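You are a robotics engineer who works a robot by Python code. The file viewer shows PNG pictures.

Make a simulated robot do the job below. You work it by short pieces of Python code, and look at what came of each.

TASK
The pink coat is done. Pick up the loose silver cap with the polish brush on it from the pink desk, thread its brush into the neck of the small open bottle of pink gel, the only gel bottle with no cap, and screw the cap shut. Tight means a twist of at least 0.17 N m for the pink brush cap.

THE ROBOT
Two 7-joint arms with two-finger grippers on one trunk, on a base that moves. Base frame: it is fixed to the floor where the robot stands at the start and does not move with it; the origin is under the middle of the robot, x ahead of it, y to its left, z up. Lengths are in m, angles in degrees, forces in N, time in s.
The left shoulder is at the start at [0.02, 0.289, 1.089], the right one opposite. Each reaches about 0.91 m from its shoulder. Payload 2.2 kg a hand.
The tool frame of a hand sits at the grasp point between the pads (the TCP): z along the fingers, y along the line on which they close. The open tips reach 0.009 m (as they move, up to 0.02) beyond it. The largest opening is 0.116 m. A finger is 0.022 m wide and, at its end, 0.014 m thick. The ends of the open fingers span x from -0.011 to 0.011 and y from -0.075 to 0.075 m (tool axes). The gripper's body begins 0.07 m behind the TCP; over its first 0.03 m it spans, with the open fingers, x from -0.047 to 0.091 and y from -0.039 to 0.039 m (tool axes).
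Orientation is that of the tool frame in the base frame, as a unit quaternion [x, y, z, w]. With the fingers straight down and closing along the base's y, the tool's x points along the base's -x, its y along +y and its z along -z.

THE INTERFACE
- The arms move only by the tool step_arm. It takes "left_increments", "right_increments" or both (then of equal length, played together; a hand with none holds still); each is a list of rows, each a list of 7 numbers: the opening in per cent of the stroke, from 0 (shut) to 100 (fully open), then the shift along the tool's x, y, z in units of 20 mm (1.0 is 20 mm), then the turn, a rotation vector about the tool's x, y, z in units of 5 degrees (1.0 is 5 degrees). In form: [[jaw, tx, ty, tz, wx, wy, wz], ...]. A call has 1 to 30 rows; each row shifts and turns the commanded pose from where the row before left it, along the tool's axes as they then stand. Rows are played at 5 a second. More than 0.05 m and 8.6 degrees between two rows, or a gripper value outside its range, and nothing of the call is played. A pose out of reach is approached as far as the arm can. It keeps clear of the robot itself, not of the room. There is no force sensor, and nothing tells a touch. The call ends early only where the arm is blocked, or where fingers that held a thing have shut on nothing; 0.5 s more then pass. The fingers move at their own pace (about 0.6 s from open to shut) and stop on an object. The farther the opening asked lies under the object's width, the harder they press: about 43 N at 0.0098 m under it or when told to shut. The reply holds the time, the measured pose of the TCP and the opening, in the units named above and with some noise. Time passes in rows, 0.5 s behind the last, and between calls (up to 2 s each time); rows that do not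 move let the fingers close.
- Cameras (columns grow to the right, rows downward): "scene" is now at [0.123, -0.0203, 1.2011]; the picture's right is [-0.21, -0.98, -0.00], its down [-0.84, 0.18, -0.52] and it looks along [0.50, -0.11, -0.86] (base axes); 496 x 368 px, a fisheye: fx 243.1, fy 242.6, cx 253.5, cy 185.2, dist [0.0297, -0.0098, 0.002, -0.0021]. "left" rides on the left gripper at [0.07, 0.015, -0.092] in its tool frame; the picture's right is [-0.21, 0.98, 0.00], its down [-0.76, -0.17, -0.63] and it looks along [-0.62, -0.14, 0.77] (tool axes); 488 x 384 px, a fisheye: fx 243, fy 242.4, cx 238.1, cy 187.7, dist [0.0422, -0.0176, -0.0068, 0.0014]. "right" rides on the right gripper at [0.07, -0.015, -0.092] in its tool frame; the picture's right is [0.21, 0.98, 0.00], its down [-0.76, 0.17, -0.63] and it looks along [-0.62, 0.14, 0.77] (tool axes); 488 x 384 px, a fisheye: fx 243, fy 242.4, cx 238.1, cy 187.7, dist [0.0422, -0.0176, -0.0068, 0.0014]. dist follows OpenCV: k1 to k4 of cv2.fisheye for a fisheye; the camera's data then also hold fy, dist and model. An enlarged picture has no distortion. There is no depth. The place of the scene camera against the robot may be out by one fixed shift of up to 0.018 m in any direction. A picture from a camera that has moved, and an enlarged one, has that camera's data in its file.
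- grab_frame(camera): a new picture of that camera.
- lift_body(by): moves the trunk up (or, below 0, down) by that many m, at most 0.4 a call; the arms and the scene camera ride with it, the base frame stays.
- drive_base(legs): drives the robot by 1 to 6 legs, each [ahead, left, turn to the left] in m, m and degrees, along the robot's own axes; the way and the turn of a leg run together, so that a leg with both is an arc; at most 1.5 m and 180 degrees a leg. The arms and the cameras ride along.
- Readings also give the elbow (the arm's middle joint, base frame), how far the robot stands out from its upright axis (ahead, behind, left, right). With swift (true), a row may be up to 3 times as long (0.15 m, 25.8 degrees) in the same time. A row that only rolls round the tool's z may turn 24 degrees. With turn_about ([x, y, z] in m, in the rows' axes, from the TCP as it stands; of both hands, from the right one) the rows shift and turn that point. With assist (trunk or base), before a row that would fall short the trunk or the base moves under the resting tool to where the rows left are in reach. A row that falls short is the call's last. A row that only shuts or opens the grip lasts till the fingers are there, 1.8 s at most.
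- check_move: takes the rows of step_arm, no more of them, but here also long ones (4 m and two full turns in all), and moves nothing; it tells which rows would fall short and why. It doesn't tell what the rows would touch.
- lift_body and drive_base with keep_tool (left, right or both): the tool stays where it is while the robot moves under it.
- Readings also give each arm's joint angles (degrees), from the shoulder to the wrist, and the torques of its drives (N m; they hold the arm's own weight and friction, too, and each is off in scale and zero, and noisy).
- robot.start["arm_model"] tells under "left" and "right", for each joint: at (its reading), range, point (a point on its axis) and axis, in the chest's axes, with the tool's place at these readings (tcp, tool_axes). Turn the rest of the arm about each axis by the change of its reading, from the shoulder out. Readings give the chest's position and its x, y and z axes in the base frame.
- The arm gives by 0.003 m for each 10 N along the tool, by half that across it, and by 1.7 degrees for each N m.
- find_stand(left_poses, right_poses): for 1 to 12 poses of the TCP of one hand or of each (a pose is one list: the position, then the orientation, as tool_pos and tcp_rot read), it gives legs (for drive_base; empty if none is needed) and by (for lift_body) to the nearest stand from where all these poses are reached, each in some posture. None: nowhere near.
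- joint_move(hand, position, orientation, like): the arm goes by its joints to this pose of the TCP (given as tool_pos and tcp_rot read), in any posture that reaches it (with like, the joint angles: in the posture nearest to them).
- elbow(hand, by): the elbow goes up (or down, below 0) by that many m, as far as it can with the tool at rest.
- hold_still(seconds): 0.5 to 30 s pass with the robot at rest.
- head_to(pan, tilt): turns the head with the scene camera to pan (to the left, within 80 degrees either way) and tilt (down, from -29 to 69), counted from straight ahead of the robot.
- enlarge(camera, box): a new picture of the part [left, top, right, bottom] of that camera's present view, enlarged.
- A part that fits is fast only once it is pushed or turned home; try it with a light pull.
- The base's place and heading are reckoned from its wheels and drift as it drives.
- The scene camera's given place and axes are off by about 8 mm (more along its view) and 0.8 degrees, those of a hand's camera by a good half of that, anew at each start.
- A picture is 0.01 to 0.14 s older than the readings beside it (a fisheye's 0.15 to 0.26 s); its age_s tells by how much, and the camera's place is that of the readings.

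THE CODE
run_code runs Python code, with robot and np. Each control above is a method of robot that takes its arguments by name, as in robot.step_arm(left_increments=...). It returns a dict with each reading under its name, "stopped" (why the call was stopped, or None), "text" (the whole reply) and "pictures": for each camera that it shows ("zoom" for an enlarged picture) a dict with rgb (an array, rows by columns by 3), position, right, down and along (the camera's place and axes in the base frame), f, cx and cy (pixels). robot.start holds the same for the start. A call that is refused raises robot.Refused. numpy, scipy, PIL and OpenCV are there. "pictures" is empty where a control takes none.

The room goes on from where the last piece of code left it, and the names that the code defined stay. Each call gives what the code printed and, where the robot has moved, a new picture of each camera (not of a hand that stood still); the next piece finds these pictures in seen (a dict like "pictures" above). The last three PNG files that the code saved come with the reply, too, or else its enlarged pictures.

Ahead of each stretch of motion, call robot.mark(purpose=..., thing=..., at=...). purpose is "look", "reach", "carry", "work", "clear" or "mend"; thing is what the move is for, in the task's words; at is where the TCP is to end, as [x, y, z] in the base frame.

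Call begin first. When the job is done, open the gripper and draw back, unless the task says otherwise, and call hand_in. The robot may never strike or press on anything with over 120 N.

Request:
begin()

```text
The code runs in /workdir/runs/start0.
time: 0.0
left_tool_pos: [0.474, 0.0031, 1.0052]
left_tcp_rot: [-0.001, 1.0, 0.001, 0.0]
left_grip_width: 0.1143
left_joint angles: [145.5, -10.9, 35.0, 88.2, -13.4, -58.0, 42.1]
left_joint torques: [14.03, 8.44, 3.15, -7.04, 0.01, -0.1, 0.11]
left_elbow: [0.2394, 0.2025, 1.3651]
right_tool_pos: [0.3311, -0.4348, 1.0006]
right_tcp_rot: [0.0, 1.0, 0.0, -0.001]
right_grip_width: 0.1144
right_joint angles: [170.0, 2.4, -26.0, 128.7, 3.4, -41.2, -28.6]
right_joint torques: [11.36, -4.99, 0.53, -6.02, -0.02, -0.08, -0.03]
right_elbow: [0.1144, -0.3154, 1.4419]
trunk travel left (down, up): [-0.233, 0.257]
robot x, y, heading: [-0.0008, 0.0017, 0.0]
stands out: [0.531, 0.274, 0.354, 0.511]
chest position: [0.0041, -0.0013, 1.0883]
chest axes: [[1.0, 0.0, -0.0032], [0.0, 1.0, 0.0021], [0.0032, -0.0021, 1.0]]
head pan, tilt: [-12.4, 58.8]
at 0 s; pictures: scene, right, left
```

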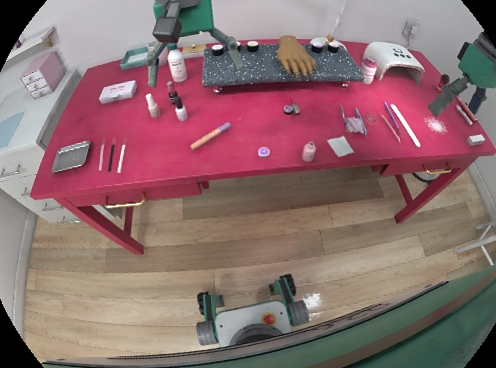

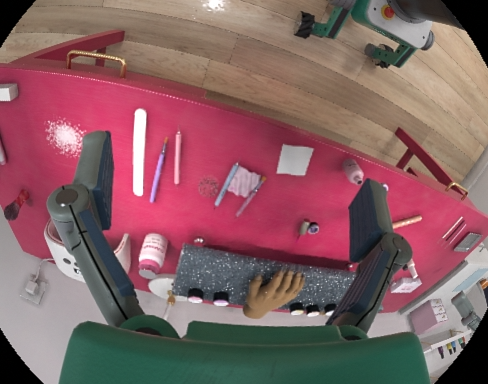

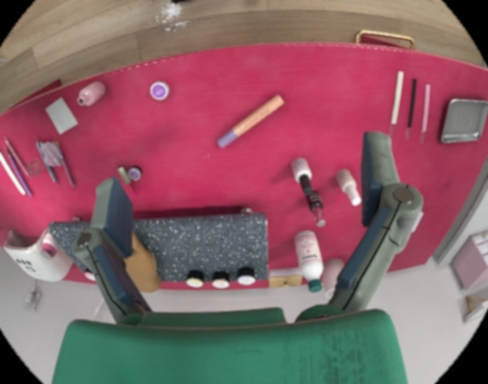

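```python
from PIL import Image
import cv2
print(robot.start.keys())
print(robot.start["pictures"].keys())
for k,v in robot.start["pictures"].items():
    print(k,{a:b for a,b in v.items() if a!='rgb'})
Z={}
def zoom(cam,box,name):
    r=robot.enlarge(camera=cam,box=box)
    p=r['pictures']['zoom']; Z[name]=p
    Image.fromarray(p['rgb']).save(name+'.png')
    print(name,p['rgb'].shape,{a:b for a,b in p.items() if a!='rgb'})
    return p
zoom('scene',[250,90,370,180],'z1')
zoom('scene',[130,70,250,160],'z2')
zoom('scene',[330,70,470,175],'z3')
```

```text
dict_keys(['stopped', 'text', 'time', 'left_tool_pos', 'left_tcp_rot', 'left_grip_width', 'left_joint angles', 'left_joint torques', 'left_elbow', 'right_tool_pos', 'right_tcp_rot', 'right_grip_width', 'right_joint angles', 'right_joint torques', 'right_elbow', 'trunk travel left (down, up)', 'robot x, y, heading', 'stands out', 'chest position', 'chest axes', 'head pan, tilt', 'pictures', 'arm_model'])
dict_keys(['scene', 'right', 'left'])
scene {'position': array([ 0.123 , -0.0203,  1.2011]), 'right': array([-0.2149, -0.9766, -0.0013]), 'down': array([-0.8369,  0.1848, -0.5152]), 'along': array([ 0.5034, -0.1096, -0.8571]), 'f': 243.1, 'cx': 253.5, 'cy': 185.2, 'fy': 242.6, 'dist': array([ 0.0297, -0.0098,  0.002 , -0.0021]), 'model': 'fisheye', 'age_s': 0.216}
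right {'position': array([ 0.2611, -0.4508,  1.0922]), 'right': array([-0.2151,  0.9766,  0.0013]), 'down': array([0.7569, 0.1659, 0.632 ]), 'along': array([ 0.617 ,  0.137 , -0.7749]), 'f': 243.0, 'cx': 238.1, 'cy': 187.7, 'fy': 242.4, 'dist': array([ 0.0422, -0.0176, -0.0068,  0.0014]), 'model': 'fisheye', 'age_s': 0.219}
left {'position': array([0.405 , 0.0177, 1.0963]), 'right': array([0.2139, 0.9768, 0.002 ]), 'down': array([ 0.7567, -0.167 ,  0.632 ]), 'along': array([ 0.6177, -0.1337, -0.7749]), 'f': 243.0, 'cx': 238.1, 'cy': 187.7, 'fy': 242.4, 'dist': array([ 0.0422, -0.0176, -0.0068,  0.0014]), 'model': 'fisheye', 'age_s': 0.215}
z1 (496, 496, 3) {'position': array([ 0.123 , -0.0203,  1.2011]), 'right': array([-0.2149, -0.9766, -0.0013]), 'down': array([-0.8369,  0.1848, -0.5152]), 'along': array([ 0.5034, -0.1096, -0.8571]), 'f': 886.1, 'cx': 13.3, 'cy': 455.1, 'age_s': 0.216}
z2 (496, 496, 3) {'position': array([ 0.123 , -0.0203,  1.2011]), 'right': array([-0.2149, -0.9766, -0.0013]), 'down': array([-0.8369,  0.1848, -0.5152]), 'along': array([ 0.5034, -0.1096, -0.8571]), 'f': 847.1, 'cx': 507.8, 'cy': 529.2, 'age_s': 0.216}
z3 (496, 496, 3) {'position': array([ 0.123 , -0.0203,  1.2011]), 'right': array([-0.2149, -0.9766, -0.0013]), 'down': array([-0.8369,  0.1848, -0.5152]), 'along': array([ 0.5034, -0.1096, -0.8571]), 'f': 486.4, 'cx': -158.2, 'cy': 432.8, 'age_s': 0.216}
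at 0 s; pictures: z1.png, z2.png, z3.png
```

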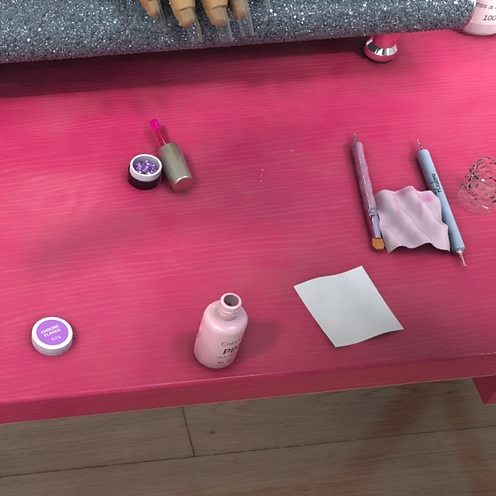

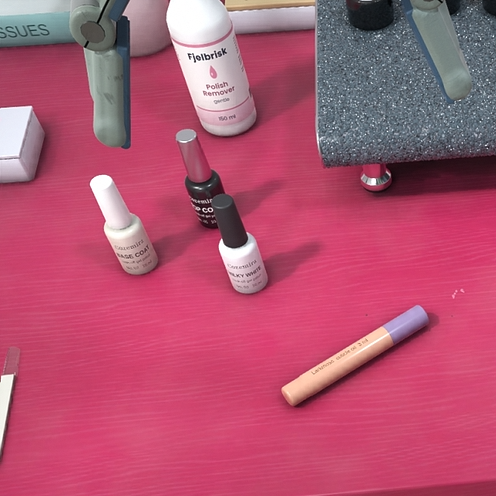

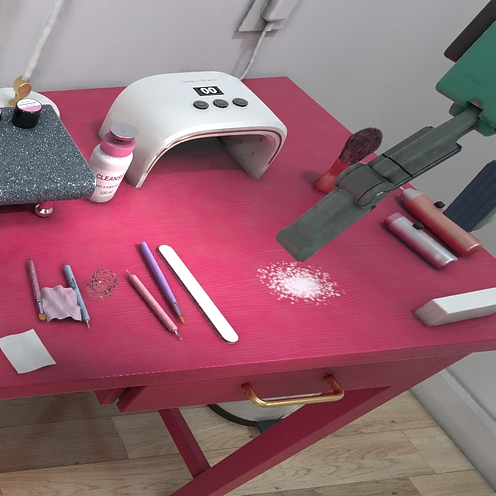

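```python
zoom('scene',[275,92,311,122],'s_cap')
zoom('left',[110,160,150,200],'l_cap')
zoom('right',[288,210,328,250],'r_cap')
print(robot.start['arm_model'])
```

```text
s_cap (496, 496, 3) {'position': array([ 0.123 , -0.0203,  1.2011]), 'right': array([-0.2149, -0.9766, -0.0013]), 'down': array([-0.8369,  0.1848, -0.5152]), 'along': array([ 0.5034, -0.1096, -0.8571]), 'f': 1850.3, 'cx': -69.2, 'cy': 873.6, 'age_s': 0.216}
l_cap (488, 488, 3) {'position': array([0.405 , 0.0177, 1.0963]), 'right': array([0.2139, 0.9768, 0.002 ]), 'down': array([ 0.7567, -0.167 ,  0.632 ]), 'along': array([ 0.6177, -0.1337, -0.7749]), 'f': 1820.5, 'cx': 1113.1, 'cy': 307.4, 'age_s': 0.215}
r_cap (488, 488, 3) {'position': array([ 0.2611, -0.4508,  1.0922]), 'right': array([-0.2151,  0.9766,  0.0013]), 'down': array([0.7569, 0.1659, 0.632 ]), 'along': array([ 0.617 ,  0.137 , -0.7749]), 'f': 1820.5, 'cx': -304.5, 'cy': -90.6, 'age_s': 0.219}
{'left': {'at': [145.55, -10.92, 35.03, 88.21, -13.44, -58.04, 42.1], 'range': [[-66.0, 170.0], [-23.0, 147.0], [-147.0, 147.0], [2.0, 144.0], [-164.0, 164.0], [-115.0, 115.0], [-172.0, 172.0]], 'point': [[0.0165, 0.2179, 0.0006], [0.0165, 0.2908, 0.0005], [0.0769, 0.2703, 0.0891], [0.237, 0.2049, 0.2788], [0.3217, 0.1382, 0.2484], [0.4662, 0.0079, 0.1286], [0.4665, 0.0077, 0.0736]], 'axis': [[0.0, -1.0, 0.0021], [-0.8264, 0.0012, 0.5631], [-0.5529, 0.1877, -0.8118], [0.5617, 0.8036, -0.1967], [-0.6325, 0.5704, 0.5241], [-0.6703, -0.7421, -0.0012], [-0.0054, 0.0032, 1.0]], 'slides': [False, False, False, False, False, False, False], 'tcp': [0.4673, 0.0072, -0.079], 'tool_axes': [[-1.0, -0.0002, -0.0054], [-0.0001, 1.0, -0.0032], [0.0054, -0.0032, -1.0]]}, 'right': {'at': [170.02, 2.42, -26.02, 128.7, 3.35, -41.18, -28.55], 'range': [[-66.0, 170.0],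 [-23.0, 147.0], [-147.0, 147.0], [2.0, 144.0], [-164.0, 164.0], [-115.0, 115.0], [-172.0, 172.0]], 'point': [[0.0165, -0.2134, 0.0015], [0.0165, -0.2863, 0.0017], [0.035, -0.2907, 0.1092], [0.1059, -0.3147, 0.3548], [0.19, -0.3583, 0.295], [0.323, -0.4308, 0.124], [0.3233, -0.431, 0.069]], 'axis': [[0.0, -1.0, 0.0021], [0.9854, -0.0004, -0.1701], [0.17, -0.0402, 0.9846], [0.4388, 0.8977, -0.0391], [0.5823, -0.3172, -0.7485], [-0.4781, -0.8783, 0.0003], [0.0053, -0.0032, -1.0]], 'slides': [False, False, False, False, False, False, False], 'tcp': [0.3241, -0.4315, -0.0837], 'tool_axes': [[-1.0, 0.0001, -0.0053], [0.0001, 1.0, -0.0032], [0.0053, -0.0032, -1.0]]}}
at 0 s; pictures: s_cap.png, l_cap.png, r_cap.png
```

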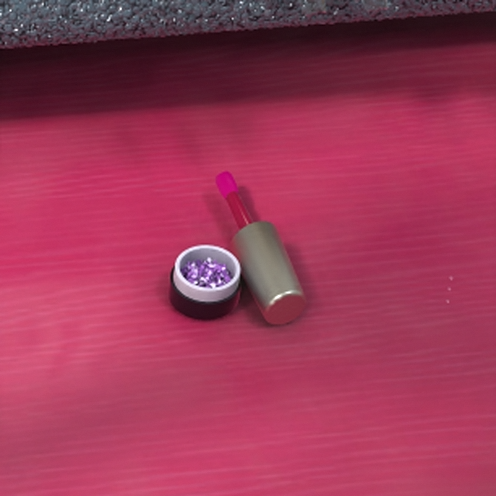

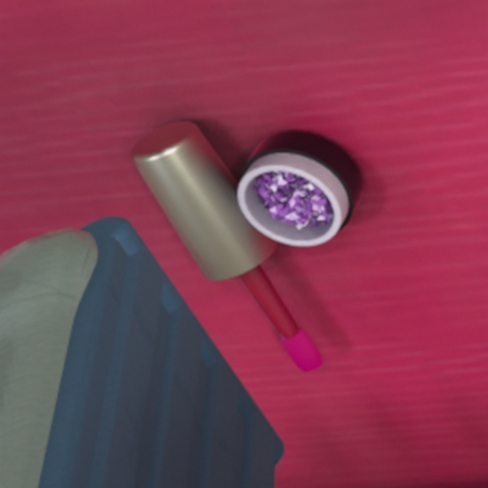

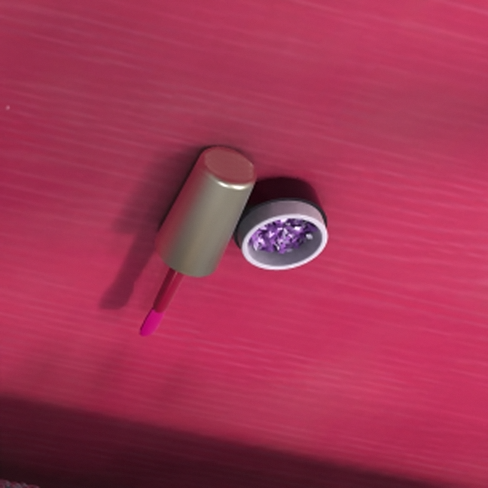

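```python
zoom('scene',[292,134,328,168],'s_bot')
zoom('left',[72,74,112,114],'l_bot')
zoom('right',[333,151,373,191],'r_bot')
```

```text
s_bot (496, 496, 3) {'position': array([ 0.123 , -0.0203,  1.2011]), 'right': array([-0.2149, -0.9766, -0.0013]), 'down': array([-0.8369,  0.1848, -0.5152]), 'along': array([ 0.5034, -0.1096, -0.8571]), 'f': 1850.3, 'cx': -196.2, 'cy': 517.7, 'age_s': 0.216}
l_bot (488, 488, 3) {'position': array([0.405 , 0.0177, 1.0963]), 'right': array([0.2139, 0.9768, 0.002 ]), 'down': array([ 0.7567, -0.167 ,  0.632 ]), 'along': array([ 0.6177, -0.1337, -0.7749]), 'f': 1681.9, 'cx': 1468.2, 'cy': 1035.0, 'age_s': 0.215}
r_bot (488, 488, 3) {'position': array([ 0.2611, -0.4508,  1.0922]), 'right': array([-0.2151,  0.9766,  0.0013]), 'down': array([0.7569, 0.1659, 0.632 ]), 'along': array([ 0.617 ,  0.137 , -0.7749]), 'f': 1820.5, 'cx': -690.1, 'cy': 383.0, 'age_s': 0.219}
at 0 s; pictures: s_bot.png, l_bot.png, r_bot.png
```

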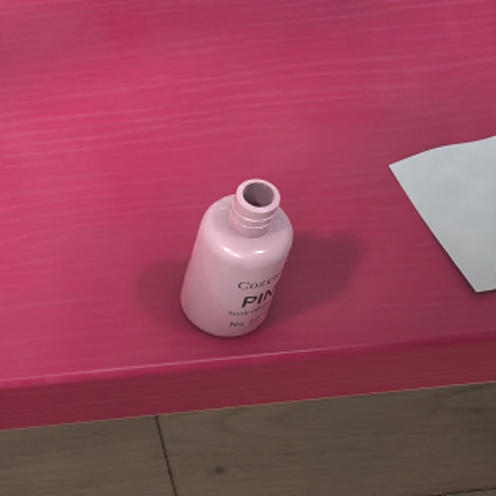

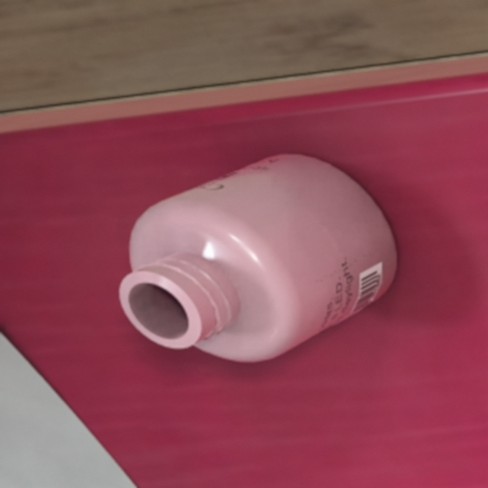

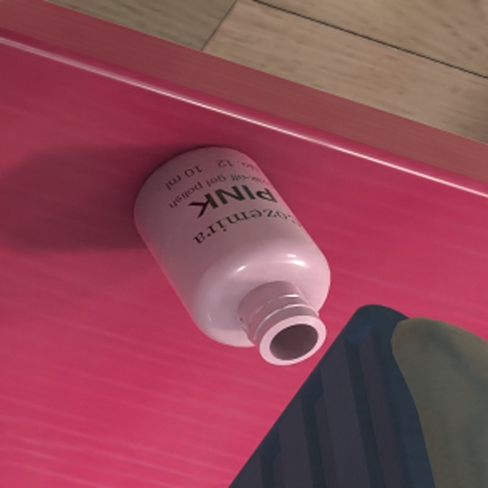

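```python
from scipy.spatial.transform import Rotation as Rot
np.set_printoptions(precision=4,suppress=True,linewidth=160)
def ray(p,u,v):
    R=np.array([p['right'],p['down'],p['along']]).T
    if p.get('model')=='fisheye':
        K=np.array([[p['f'],0,p['cx']],[0,p['fy'],p['cy']],[0,0,1.]])
        q=cv2.fisheye.undistortPoints(np.array([[[u,v]]],float),K,np.array(p['dist'],float))[0,0]
    else:
        q=[(u-p['cx'])/p['f'],(v-p['cy'])/p['f']]
    d=R@np.array([q[0],q[1],1.]); return np.array(p['position'],float),d/np.linalg.norm(d)
def proj(p,X):
    R=np.array([p['right'],p['down'],p['along']])
    c=(np.atleast_2d(X)-p['position'])@R.T
    if p.get('model')=='fisheye':
        r=np.hypot(c[:,0],c[:,1]); th=np.arctan2(r,c[:,2]); k=p['dist']
        td=th*(1+k[0]*th**2+k[1]*th**4+k[2]*th**6+k[3]*th**8)
        s=td/np.maximum(r,1e-9)
        o=np.c_[p['cx']+p['f']*s*c[:,0],p['cy']+p['fy']*s*c[:,1]]
    else:
        o=np.c_[p['cx']+p['f']*c[:,0]/c[:,2],p['cy']+p['f']*c[:,1]/c[:,2]]
    return o if np.ndim(X)>1 else o[0]
def tri(obs):
    A=np.zeros((3,3));b=np.zeros(3);rs=[]
    for p,u,v in obs:
        o,d=ray(p,u,v);M=np.eye(3)-np.outer(d,d);A+=M;b+=M@o;rs.append((o,M))
    X=np.linalg.solve(A,b)
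    return X,[round(float(np.linalg.norm(M@(X-o))*1000),1) for o,M in rs]
def onz(p,u,v,z):
    o,d=ray(p,u,v);return o+d*(z-o[2])/d[2]
pts={'neck':[('s_bot',258,194.5),('l_bot',157.5,310),('r_bot',293,340)],
'pot':[('s_cap',207,268),('l_cap',289,205),('r_cap',285,241)],
'captop':[('s_cap',285.5,309),('l_cap',164,138),('r_cap',228,164)],
'tip':[('s_cap',223,174),('l_cap',313,367),('r_cap',145,333)],
}
for n,o in pts.items():
    ob=[(Z[a],u,v) for a,u,v in o]
    print(n,tri(ob),'hands',tri(ob[1:]),'s+l',tri(ob[:2]),'s+r',tri(ob[::2]))
```

```text
neck (array([ 0.436 , -0.2139,  0.8045]), [5.7, 4.4, 3.0]) hands (array([ 0.4384, -0.2103,  0.8048]), [1.3, 1.3]) s+l (array([ 0.4418, -0.2236,  0.7902]), [1.0, 1.0]) s+r (array([ 0.4311, -0.2156,  0.8093]), [2.7, 2.7])
pot (array([ 0.5968, -0.2153,  0.7672]), [5.5, 3.9, 2.4]) hands (array([ 0.5992, -0.2123,  0.7669]), [0.0, 0.0]) s+l (array([ 0.6106, -0.2263,  0.7491]), [1.4, 1.4]) s+r (array([ 0.5902, -0.2176,  0.7724]), [2.2, 2.2])
captop (array([ 0.5781, -0.2381,  0.7607]), [5.6, 4.0, 2.4]) hands (array([ 0.5805, -0.235 ,  0.7601]), [0.0, 0.0]) s+l (array([ 0.5904, -0.2495,  0.7434]), [1.7, 1.7]) s+r (array([ 0.5714, -0.2402,  0.7665]), [2.1, 2.1])
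tip (array([ 0.6446, -0.2359,  0.7646]), [5.5, 3.9, 2.5]) hands (array([ 0.6472, -0.233 ,  0.764 ]), [0.7, 0.7]) s+l (array([ 0.6608, -0.2479,  0.7461]), [1.7, 1.7]) s+r (array([ 0.6374, -0.2381,  0.7703]), [2.2, 2.2])
at 0 s; pictures: none, as the robot has not moved
```

```python
zoom('scene',[135,35,185,95],'s_f1')
zoom('scene',[420,70,480,125],'s_f2')
zoom('right',[40,115,160,245],'r_f1')
```

```text
s_f1 (496, 496, 3) {'position': array([ 0.123 , -0.0203,  1.2011]), 'right': array([-0.2149, -0.9766, -0.0013]), 'down': array([-0.8369,  0.1848, -0.5152]), 'along': array([ 0.5034, -0.1096, -0.8571]), 'f': 1329.1, 'cx': 852.8, 'cy': 1026.0, 'age_s': 0.216}
s_f2 (496, 496, 3) {'position': array([ 0.123 , -0.0203,  1.2011]), 'right': array([-0.2149, -0.9766, -0.0013]), 'down': array([-0.8369,  0.1848, -0.5152]), 'along': array([ 0.5034, -0.1096, -0.8571]), 'f': 770.3, 'cx': -634.7, 'cy': 650.9, 'age_s': 0.216}
r_f1 (488, 488, 3) {'position': array([ 0.2611, -0.4508,  1.0922]), 'right': array([-0.2151,  0.9766,  0.0013]), 'down': array([0.7569, 0.1659, 0.632 ]), 'along': array([ 0.617 ,  0.137 , -0.7749]), 'f': 657.5, 'cx': 705.9, 'cy': 272.8, 'age_s': 0.219}
at 0 s; pictures: s_f1.png, s_f2.png, r_f1.png
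```

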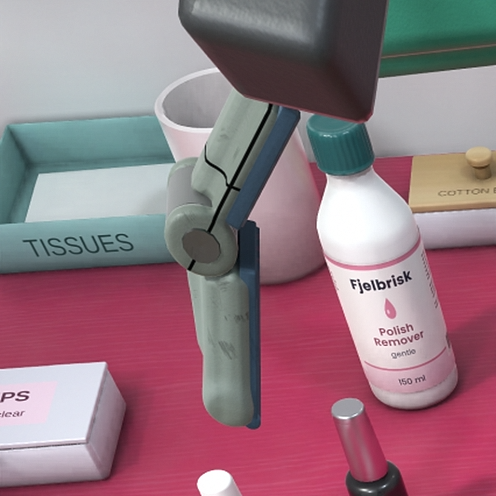

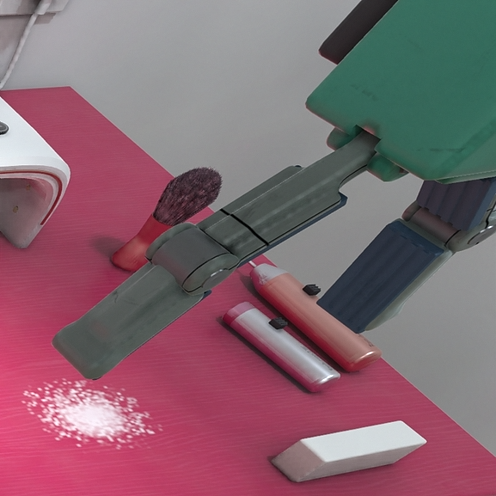

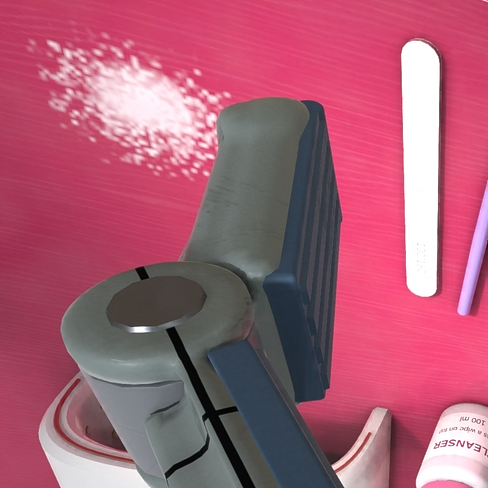

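```python
def basis(a):
    a=np.array(a,float);a/=np.linalg.norm(a)
    u=np.cross(a,[0,0,1.]) if abs(a[2])<0.9 else np.cross(a,[1.,0,0])
    u/=np.linalg.norm(u);return u,np.cross(a,u),a
def circ(c,a,r,n=72):
    u,v,_=basis(a);t=np.linspace(0,2*np.pi,n+1)
    return np.array(c)+r*(np.outer(np.cos(t),u)+np.outer(np.sin(t),v))
def overlay(p,curves,name,box=None,s=3,shift=(0,0),col=(0,255,0)):
    im=p['rgb']
    if box is None: box=[0,0,im.shape[1],im.shape[0]]
    im=cv2.resize(np.ascontiguousarray(im[box[1]:box[3],box[0]:box[2]]),None,fx=s,fy=s,interpolation=cv2.INTER_CUBIC)
    for C in curves:
        q=((proj(p,np.atleast_2d(C))+shift-box[:2]+0.5)*s-0.5)
        if len(q)==1: cv2.circle(im,tuple(int(x) for x in q[0]),3,col,1)
        else: cv2.polylines(im,[np.round(q*16).astype(np.int32)],False,col,1,cv2.LINE_AA,4)
    if name: Image.fromarray(im).save(name+'.png')
    return im
top=np.array([0.5805,-0.235,0.7601]);tip=np.array([0.6472,-0.233,0.764]);ax=(tip-top)/np.linalg.norm(tip-top)
pot=np.array([0.5992,-0.2123,0.7669])
cur=[circ(top,ax,0.0072),circ(top+ax*0.034,ax,0.009),np.array([top,tip]),circ(pot,[0,0,1],0.0113),circ(pot-[0,0,0.016],[0,0,1],0.012)]
overlay(Z['l_cap'],cur,'o1',[100,90,400,390]);overlay(Z['r_cap'],cur,'o2',[90,100,390,400])
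sh=np.array([207,268])-proj(Z['s_cap'],pot)
overlay(Z['s_cap'],cur,'o3',[130,140,350,360],s=4,shift=sh);
```

```text
at 0 s; pictures: o1.png, o2.png, o3.png
```

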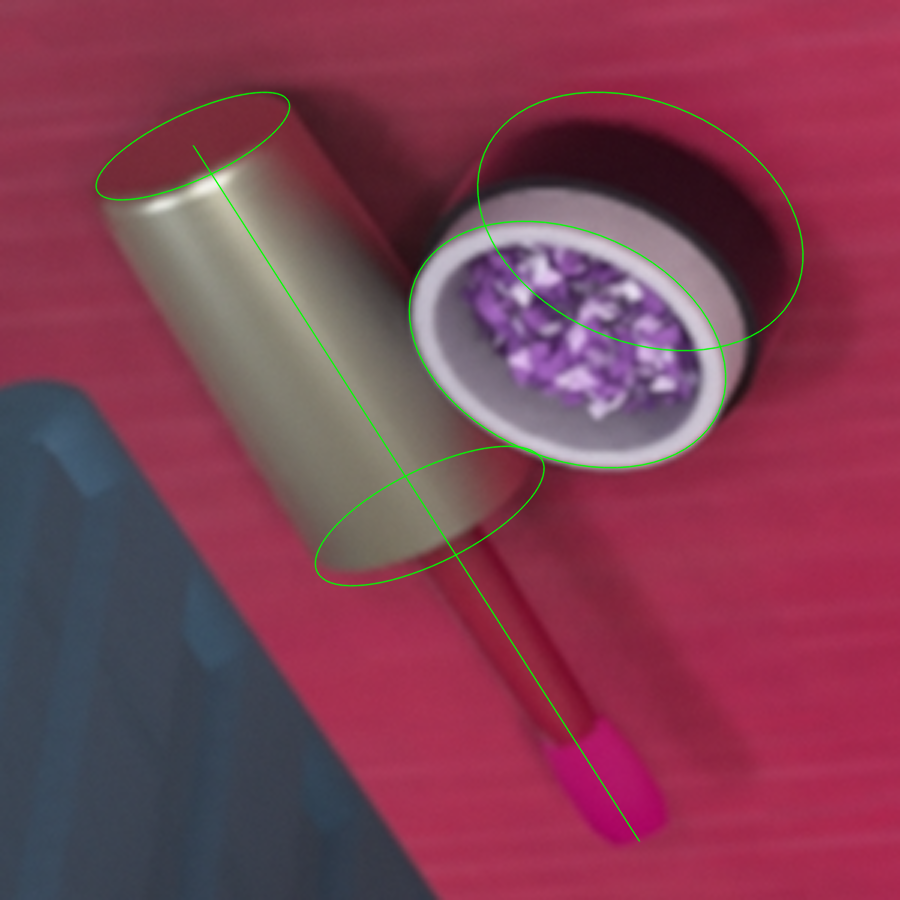

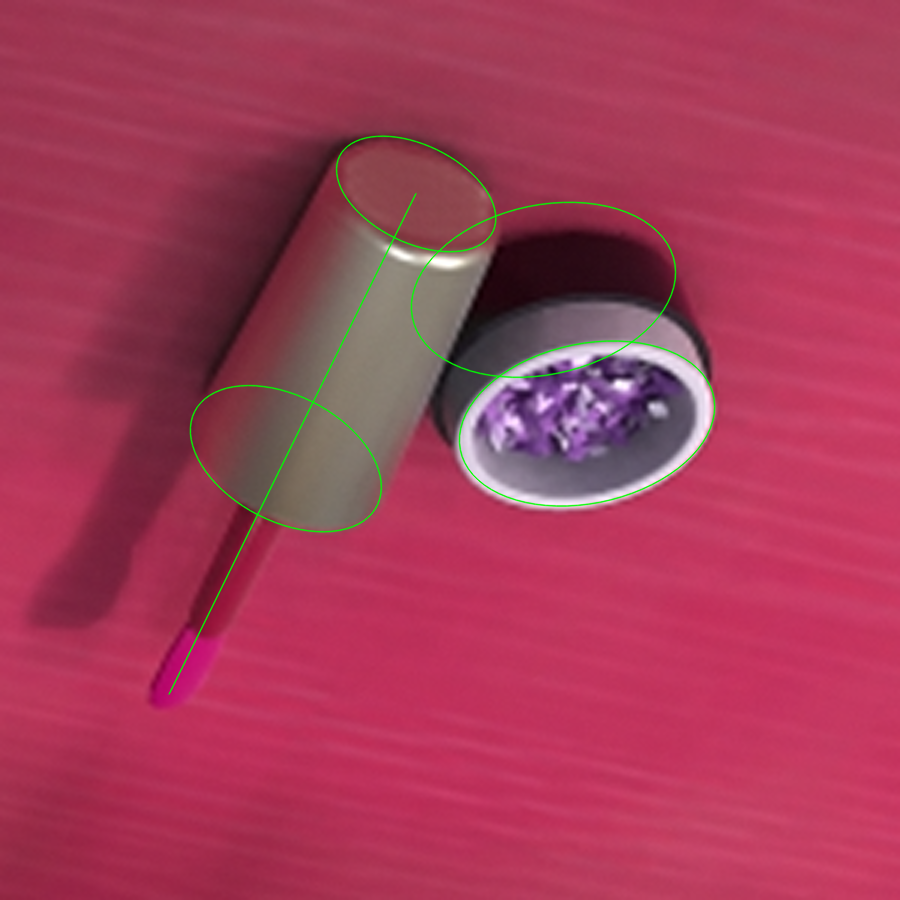

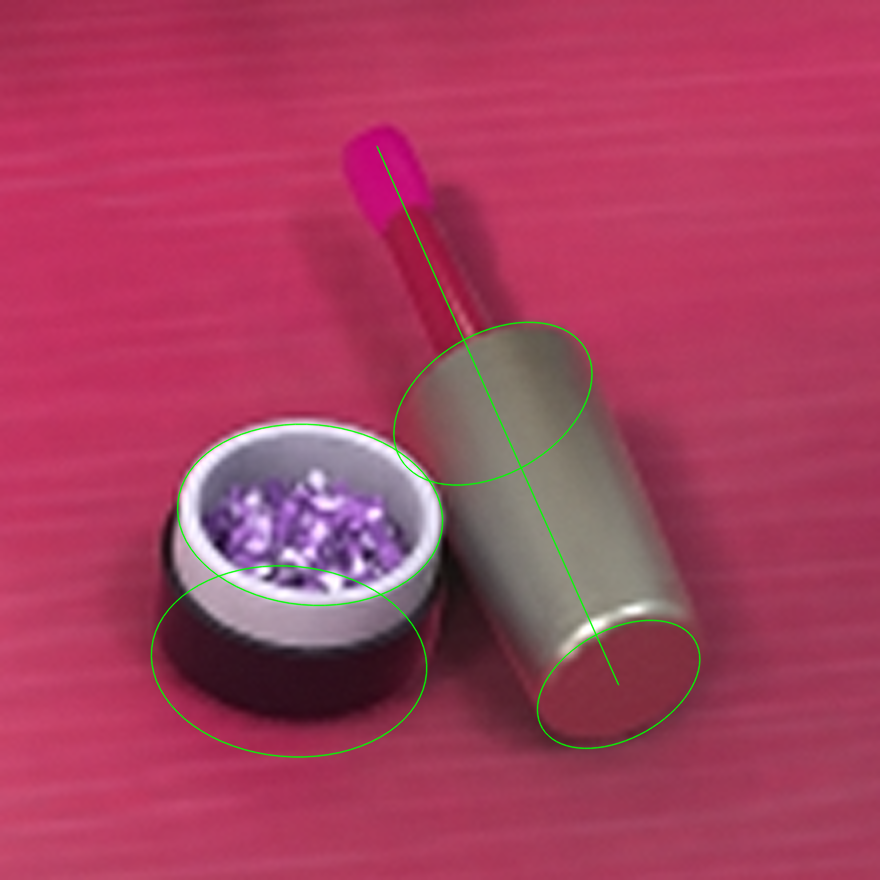

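```python
S=robot.start['pictures']
neck=np.array([0.4384,-0.2103,0.8048])
for nm,uv in (('l_bot',(157.5,310)),('r_bot',(293,340)),('s_bot',(258,194.5))):
    sh=np.array(uv)-proj(Z[nm],neck)
    zz=np.array([0,0,1.])
    cur=[circ(neck,zz,0.0066),circ(neck,zz,0.0048),circ(neck-zz*0.011,zz,0.0066),circ(neck-zz*0.018,zz,0.015),circ(neck-zz*0.052,zz,0.015)]
    overlay(Z[nm],cur,'o_'+nm,[100,120,420,390],shift=sh)
print('edge',onz(Z['l_bot'],0,133,0.753),onz(Z['l_bot'],487,74,0.753),onz(Z['r_bot'],0,38,0.753),onz(Z['r_bot'],487,193,0.753))
print('rest corner',tri([(S['left'],52,223),(S['right'],184,244)]))
AM=robot.start['arm_model']
def fk(hand,q,st):
    m=AM[hand];R=np.eye(3);t=np.zeros(3);P=[]
    for i in range(7):
        a=np.array(m['axis'][i]);p=np.array(m['point'][i]);P.append(R@p+t)
        Ri=Rot.from_rotvec(a/np.linalg.norm(a)*np.radians(q[i]-m['at'][i])).as_matrix()
        t=R@(p-Ri@p)+t;R=R@Ri
    C=np.array(st['chest axes']).T;c=np.array(st['chest position'])
    return C@(R@np.array(m['tcp'])+t)+c, C@R@np.array(m['tool_axes']).T, np.array(P)@C.T+c
st=robot.start
print(fk('right',st['right_joint angles'],st))
from scipy.optimize import least_squares
def ik(hand,p,R,q0,st):
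    rg=np.array(AM[hand]['range'],float)
    def f(q):
        a,B,_=fk(hand,q,st)
        return np.r_[(a-p)*1000,np.degrees(Rot.from_matrix(B@R.T).as_rotvec())*3,(q-q0)*0.02]
    r=least_squares(f,np.clip(q0,rg[:,0]+.1,rg[:,1]-.1),bounds=(rg[:,0],rg[:,1]))
    return r.x,np.linalg.norm(r.fun[:6])
def RXZ(x,z):
    z=np.array(z,float);z/=np.linalg.norm(z);x=np.array(x,float);x-=z*(x@z);x/=np.linalg.norm(x)
    return np.array([x,np.cross(z,x),z]).T
def hz(a): return np.array([np.cos(np.radians(a)),np.sin(np.radians(a)),0])
def track(hand,q,poses,st,n=12):
    p0,R0,_=fk(hand,q,st)
    for p,R in poses:
        rv=Rot.from_matrix(R0.T@R).as_rotvec();em=0
        for s in np.linspace(0,1,n+1)[1:]:
            q,e=ik(hand,p0+(np.array(p)-p0)*s,R0@Rot.from_rotvec(rv*s).as_matrix(),q,st);em=max(em,e)
        print('  ',np.round(q),round(em,1),'turn',round(np.degrees(np.linalg.norm(rv))),'elbow',fk(hand,q,st)[2][3])
        p0,R0=np.array(p),R
Rd=RXZ([-1,0,0],[0,0,-1])
for a in (20,40,60,90):
    print(a)
    track('right',np.array(st['right_joint angles']),[([0.575,-0.235,0.776],Rd),([0.55,-0.235,0.88],Rd),([0.43,-0.22,0.89],RXZ([0,0,1],hz(a))),([0.43,-0.22,0.775],RXZ([0,0,1],hz(a)))],st)
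```

```text
edge [ 0.4127 -0.2583  0.753 ] [ 0.4233 -0.1659  0.753 ] [ 0.4098 -0.2703  0.753 ] [ 0.4222 -0.1475  0.753 ]
rest corner (array([ 0.6548, -0.4725,  0.7995]), [2.4, 2.4])
(array([ 0.328 , -0.4324,  1.0026]), array([[-1.    , -0.0005,  0.0017],
       [-0.0005,  1.    , -0.0007],
       [-0.0017, -0.0007, -1.    ]]), array([[ 0.0206, -0.2147,  1.0893],
       [ 0.0206, -0.2876,  1.0893],
       [ 0.0395, -0.2922,  1.1968],
       [ 0.1113, -0.3166,  1.4421],
       [ 0.1952, -0.3601,  1.3819],
       [ 0.3276, -0.4322,  1.2103],
       [ 0.3277, -0.4323,  1.1553]]))
20
   [119. -12.  -6.  83.  18. -37.  -7.] 0.0 turn 0 elbow [ 0.3489 -0.2176  1.2336]
   [134. -12.  -5.  92.  17. -43.  -7.] 0.0 turn 0 elbow [ 0.2997 -0.2129  1.313 ]
   [ 95.  53.  36. 141. 132. -81. -58.] 0.0 turn 166 elbow [ 0.2564 -0.5666  1.0836]
   [ 78.  44.  35. 125. 123. -87. -50.] 0.0 turn 0 elbow [ 0.2828 -0.5292  1.0093]
40
   [119. -12.  -6.  83.  18. -37.  -7.] 0.0 turn 0 elbow [ 0.3489 -0.2176  1.2336]
   [134. -12.  -5.  92.  17. -43.  -7.] 0.0 turn 0 elbow [ 0.2997 -0.2129  1.313 ]
   [109.  57.  22. 135. 111. -59. -38.] 0.0 turn 152 elbow [ 0.2263 -0.5869  1.1297]
   [ 88.  48.  26. 120. 105. -70. -34.] 0.0 turn 0 elbow [ 0.2742 -0.5478  1.0509]
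60
   [119. -12.  -6.  83.  18. -37.  -7.] 0.0 turn 0 elbow [ 0.3489 -0.2176  1.2336]
   [134. -12.  -5.  92.  17. -43.  -7.] 0.0 turn 0 elbow [ 0.2997 -0.2129  1.313 ]
   [118.  50.  11. 125.  84. -57.  -9.] 0.0 turn 139 elbow [ 0.2471 -0.5609  1.1758]
   [ 95.  44.  18. 110.  83. -66. -12.] 0.0 turn 0 elbow [ 0.2923 -0.5319  1.0837]
90
   [119. -12.  -6.  83.  18. -37.  -7.] 0.0 turn 0 elbow [ 0.3489 -0.2176  1.2336]
   [134. -12.  -5.  92.  17. -43.  -7.] 0.0 turn 0 elbow [ 0.2997 -0.2129  1.313 ]
   [117.  31.   3. 105.  61. -80.  16.] 0.0 turn 120 elbow [ 0.3139 -0.4731  1.2036]
   [ 97.  29.   8.  91.  61. -82.  10.] 0.0 turn 0 elbow [ 0.343  -0.4593  1.0995]
at 0 s; pictures: o_l_bot.png, o_r_bot.png, o_s_bot.png
```

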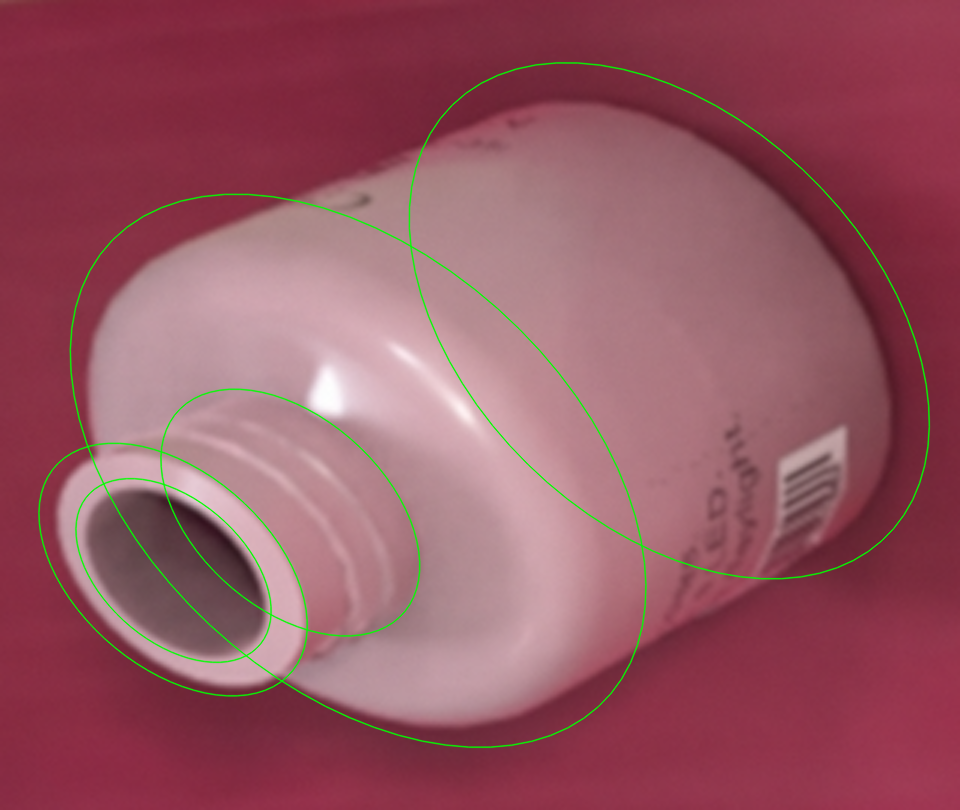

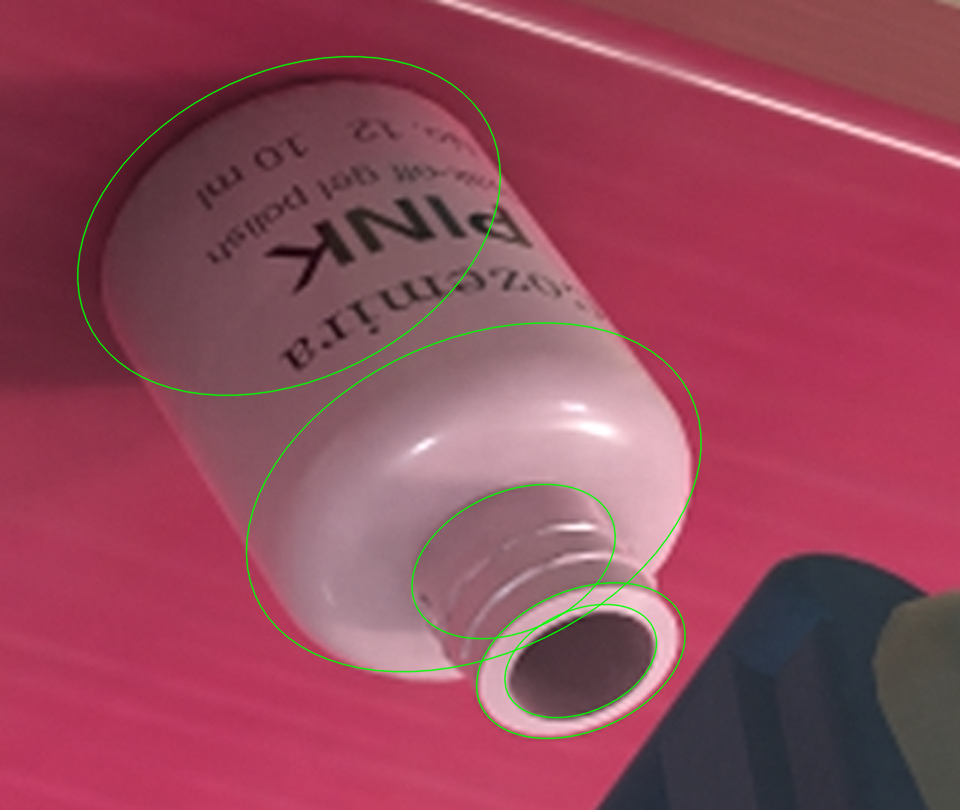

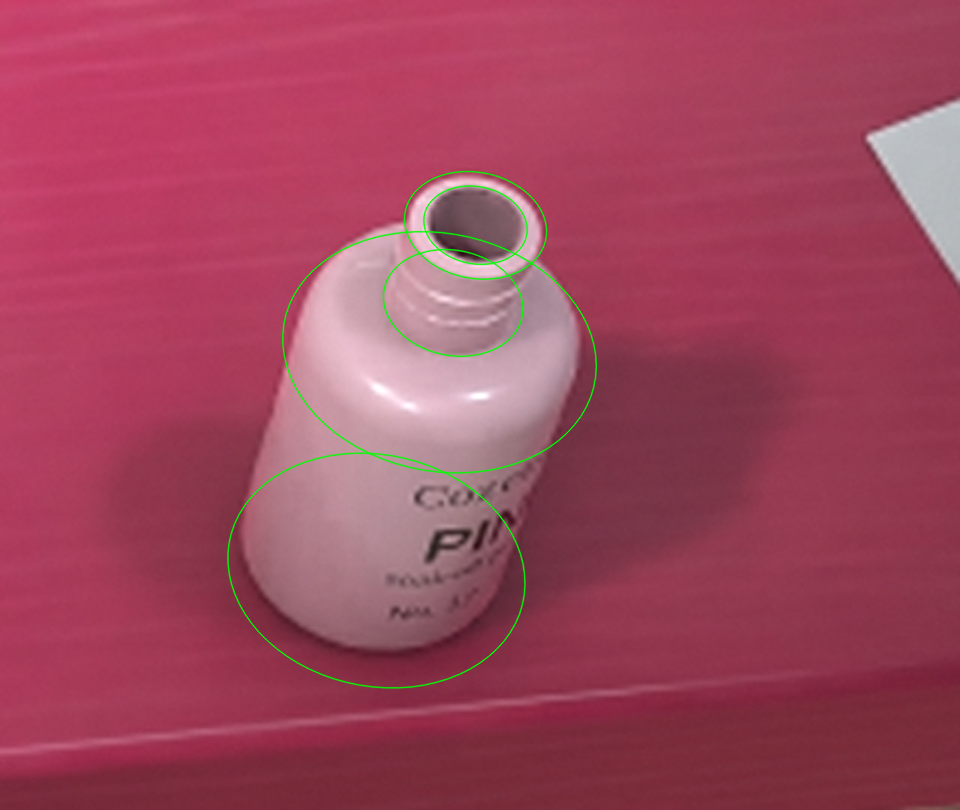

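```python
ST=robot.start
HIST=[ST]
def pose(h,st=None):
    st=st or ST
    return np.array(st[h+'_tool_pos'],float),Rot.from_quat(st[h+'_tcp_rot']).as_matrix()
CMD={h:pose(h) for h in ('left','right')}
JAW={'left':100.,'right':100.}
def pct(w): return float(np.clip(w/0.116*100,0,100))
def rows_from(h,path):
    p,R=CMD[h];out=[]
    for q,Q,j in path:
        out.append([float(j)]+list(map(float,R.T@(q-p)/0.02))+list(map(float,np.degrees(Rot.from_matrix(R.T@Q).as_rotvec())/5)))
        p,R=q,Q
    return out
def ease(n):
    if n<=2: return np.linspace(0,1,n+1)[1:]
    k=max(1.,n/4);v=np.minimum(1,np.minimum(np.arange(n)+.7,np.arange(n)[::-1]+.7)/(k+.7));return np.cumsum(v)/v.sum()
def line(h,p1,R1=None,j1=None,n=None,start=None):
    p0,R0,j0=start or (*CMD[h],JAW[h]);p1=np.array(p1,float)
    R1=R0 if R1 is None else R1;j1=j0 if j1 is None else j1
    rv=Rot.from_matrix(R0.T@R1).as_rotvec()
    n=n or int(max(2,np.ceil(np.linalg.norm(p1-p0)/0.028),np.ceil(np.degrees(np.linalg.norm(rv))/6)))
    return [(p0+(p1-p0)*s,R0@Rot.from_rotvec(rv*s).as_matrix(),j0+(j1-j0)*s) for s in ease(n)]
def show(hs=('left','right')):
    print('t',ST['time'],'stopped',ST['stopped'],'chest',ST.get('chest position'))
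    for h in hs:
        p,R=pose(h)
        print(h,p,'err mm',(p-CMD[h][0])*1000,'deg',np.degrees(Rot.from_matrix(R@CMD[h][1].T).as_rotvec()),'w',ST[h+'_grip_width'],'\n  q',ST[h+'_joint angles'],'\n  tau',ST[h+'_joint torques'])
def go(left=None,right=None,**kw):
    global ST
    P={h:x for h,x in (('left',left),('right',right)) if x}
    r=robot.step_arm(**{h+'_increments':rows_from(h,x) for h,x in P.items()},**kw)
    ST=r;HIST.append(r)
    for h,x in P.items():
        CMD[h]=(x[-1][0],x[-1][1]);JAW[h]=x[-1][2]
    show(P.keys())
    if r['stopped']:
        print(r['text'])
        for h in P: CMD[h]=pose(h)
    return r
def zoomat(cam,X,name,half=20,quiet=True):
    p=robot.grab_frame(camera=cam)['pictures'][cam]
    u,v=proj(p,np.array(X,float));H,W=p['rgb'].shape[:2]
    u=int(np.clip(round(u),half,W-half));v=int(np.clip(round(v),half,H-half))
    r=robot.enlarge(camera=cam,box=[u-half,v-half,u+half,v+half])
    z=r['pictures']['zoom'];z['st']=ST;z['cam']=cam;Z[name]=z
    Image.fromarray(cv2.resize(z['rgb'],None,fx=2,fy=2,interpolation=cv2.INTER_CUBIC)).save(name+'.png')
    return z
def O(name,u,v): return (Z[name],(u+.5)/2-.5,(v+.5)/2-.5)   # pixel in the saved 2x picture
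Rg=RXZ(-hz(1),[0,0,-1])
tgt=[0.573,-0.2352,0.808]
robot.mark(purpose='reach',thing='silver cap with the polish brush',at=tgt)
r=go(right=line('right',tgt,Rg,pct(0.028)))
print(r['text'])
```

```text
t 3.9 stopped None chest [0.0062, -0.0013, 1.0869]
right [ 0.5722 -0.2335  0.8111] err mm [-0.8  1.7  3.1] deg [-0.1156  0.1136  0.0313] w 0.0278 
  q [124.2, -11.4, -4.3, 86.1, 15.7, -38.8, -6.4] 
  tau [23.77, 1.09, -0.87, -5.63, -0.02, -0.17, -0.03]
time: 3.9
left_tool_pos: [0.4739, 0.0033, 1.0052]
left_tcp_rot: [-0.001, 1.0, 0.001, 0.0]
left_grip_width: 0.1143
left_joint angles: [145.7, -11.1, 35.1, 88.3, -13.4, -58.1, 42.2]
left_joint torques: [12.93, 8.24, 2.87, -7.28, 0.03, -0.01, 0.03]
left_elbow: [0.2407, 0.202, 1.3661]
right_tool_pos: [0.5722, -0.2335, 0.8111]
right_tcp_rot: [-0.009, 1.0, -0.001, -0.001]
right_grip_width: 0.0278
right_joint angles: [124.2, -11.4, -4.3, 86.1, 15.7, -38.8, -6.4]
right_joint torques: [23.77, 1.09, -0.87, -5.63, -0.02, -0.17, -0.03]
right_elbow: [0.3368, -0.2209, 1.2615]
right joints allow a turn about the tool's z of: [60.0, -210.0]
trunk travel left (down, up): [-0.233, 0.257]
robot x, y, heading: [-0.0008, 0.0017, 0.0]
stands out: [0.622, 0.274, 0.355, 0.357]
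chest position: [0.0062, -0.0013, 1.0869]
chest axes: [[1.0, 0.0, -0.0044], [0.0, 1.0, 0.0009], [0.0044, -0.0009, 1.0]]
head pan, tilt: [-12.4, 58.8]
at 4 s; pictures: scene, right
```

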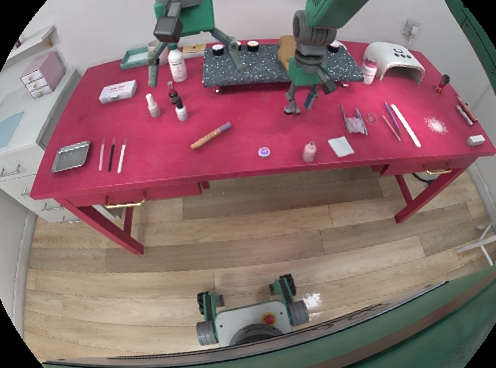

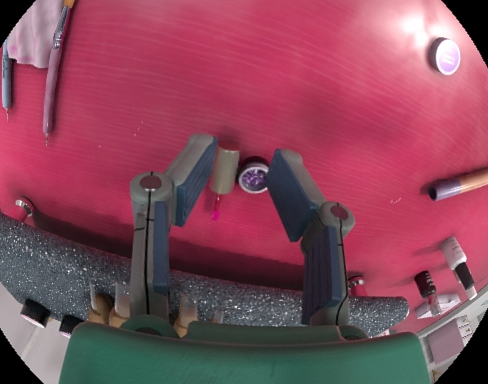

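```python
g=robot.grab_frame(camera='right');print(g['text']);print(g.keys())
zoomat('right',[0.583,-0.232,0.775],'r1',half=62)
zoomat('left',[0.583,-0.232,0.78],'l1',half=24)
zoomat('scene',[0.583,-0.232,0.78],'s1',half=22)
for n in ('r1','l1','s1'): print({a:b for a,b in Z[n].items() if a not in('rgb','st')})
```

```text
taken
dict_keys(['stopped', 'text', 'taken', 'pictures'])
{'position': array([ 0.5031, -0.2497,  0.9028]), 'right': array([-0.2345,  0.9721, -0.0025]), 'down': array([0.7537, 0.1834, 0.6312]), 'along': array([ 0.6141,  0.1462, -0.7756]), 'f': 898.8, 'cx': 252.5, 'cy': 355.5, 'age_s': 0.224, 'cam': 'right'}
{'position': array([0.4049, 0.0179, 1.0964]), 'right': array([0.2139, 0.9768, 0.0027]), 'down': array([ 0.7574, -0.1676,  0.6311]), 'along': array([ 0.6169, -0.1329, -0.7757]), 'f': 1820.5, 'cx': 1231.3, 'cy': 360.1, 'age_s': 0.22, 'cam': 'left'}
{'position': array([ 0.1245, -0.0189,  1.201 ]), 'right': array([-0.2148, -0.9767,  0.0001]), 'down': array([-0.8375,  0.1842, -0.5144]), 'along': array([ 0.5024, -0.1106, -0.8576]), 'f': 1850.3, 'cx': -88.7, 'cy': 879.0, 'age_s': 0.222, 'cam': 'scene'}
at 4 s; pictures: r1.png, l1.png, s1.png
```

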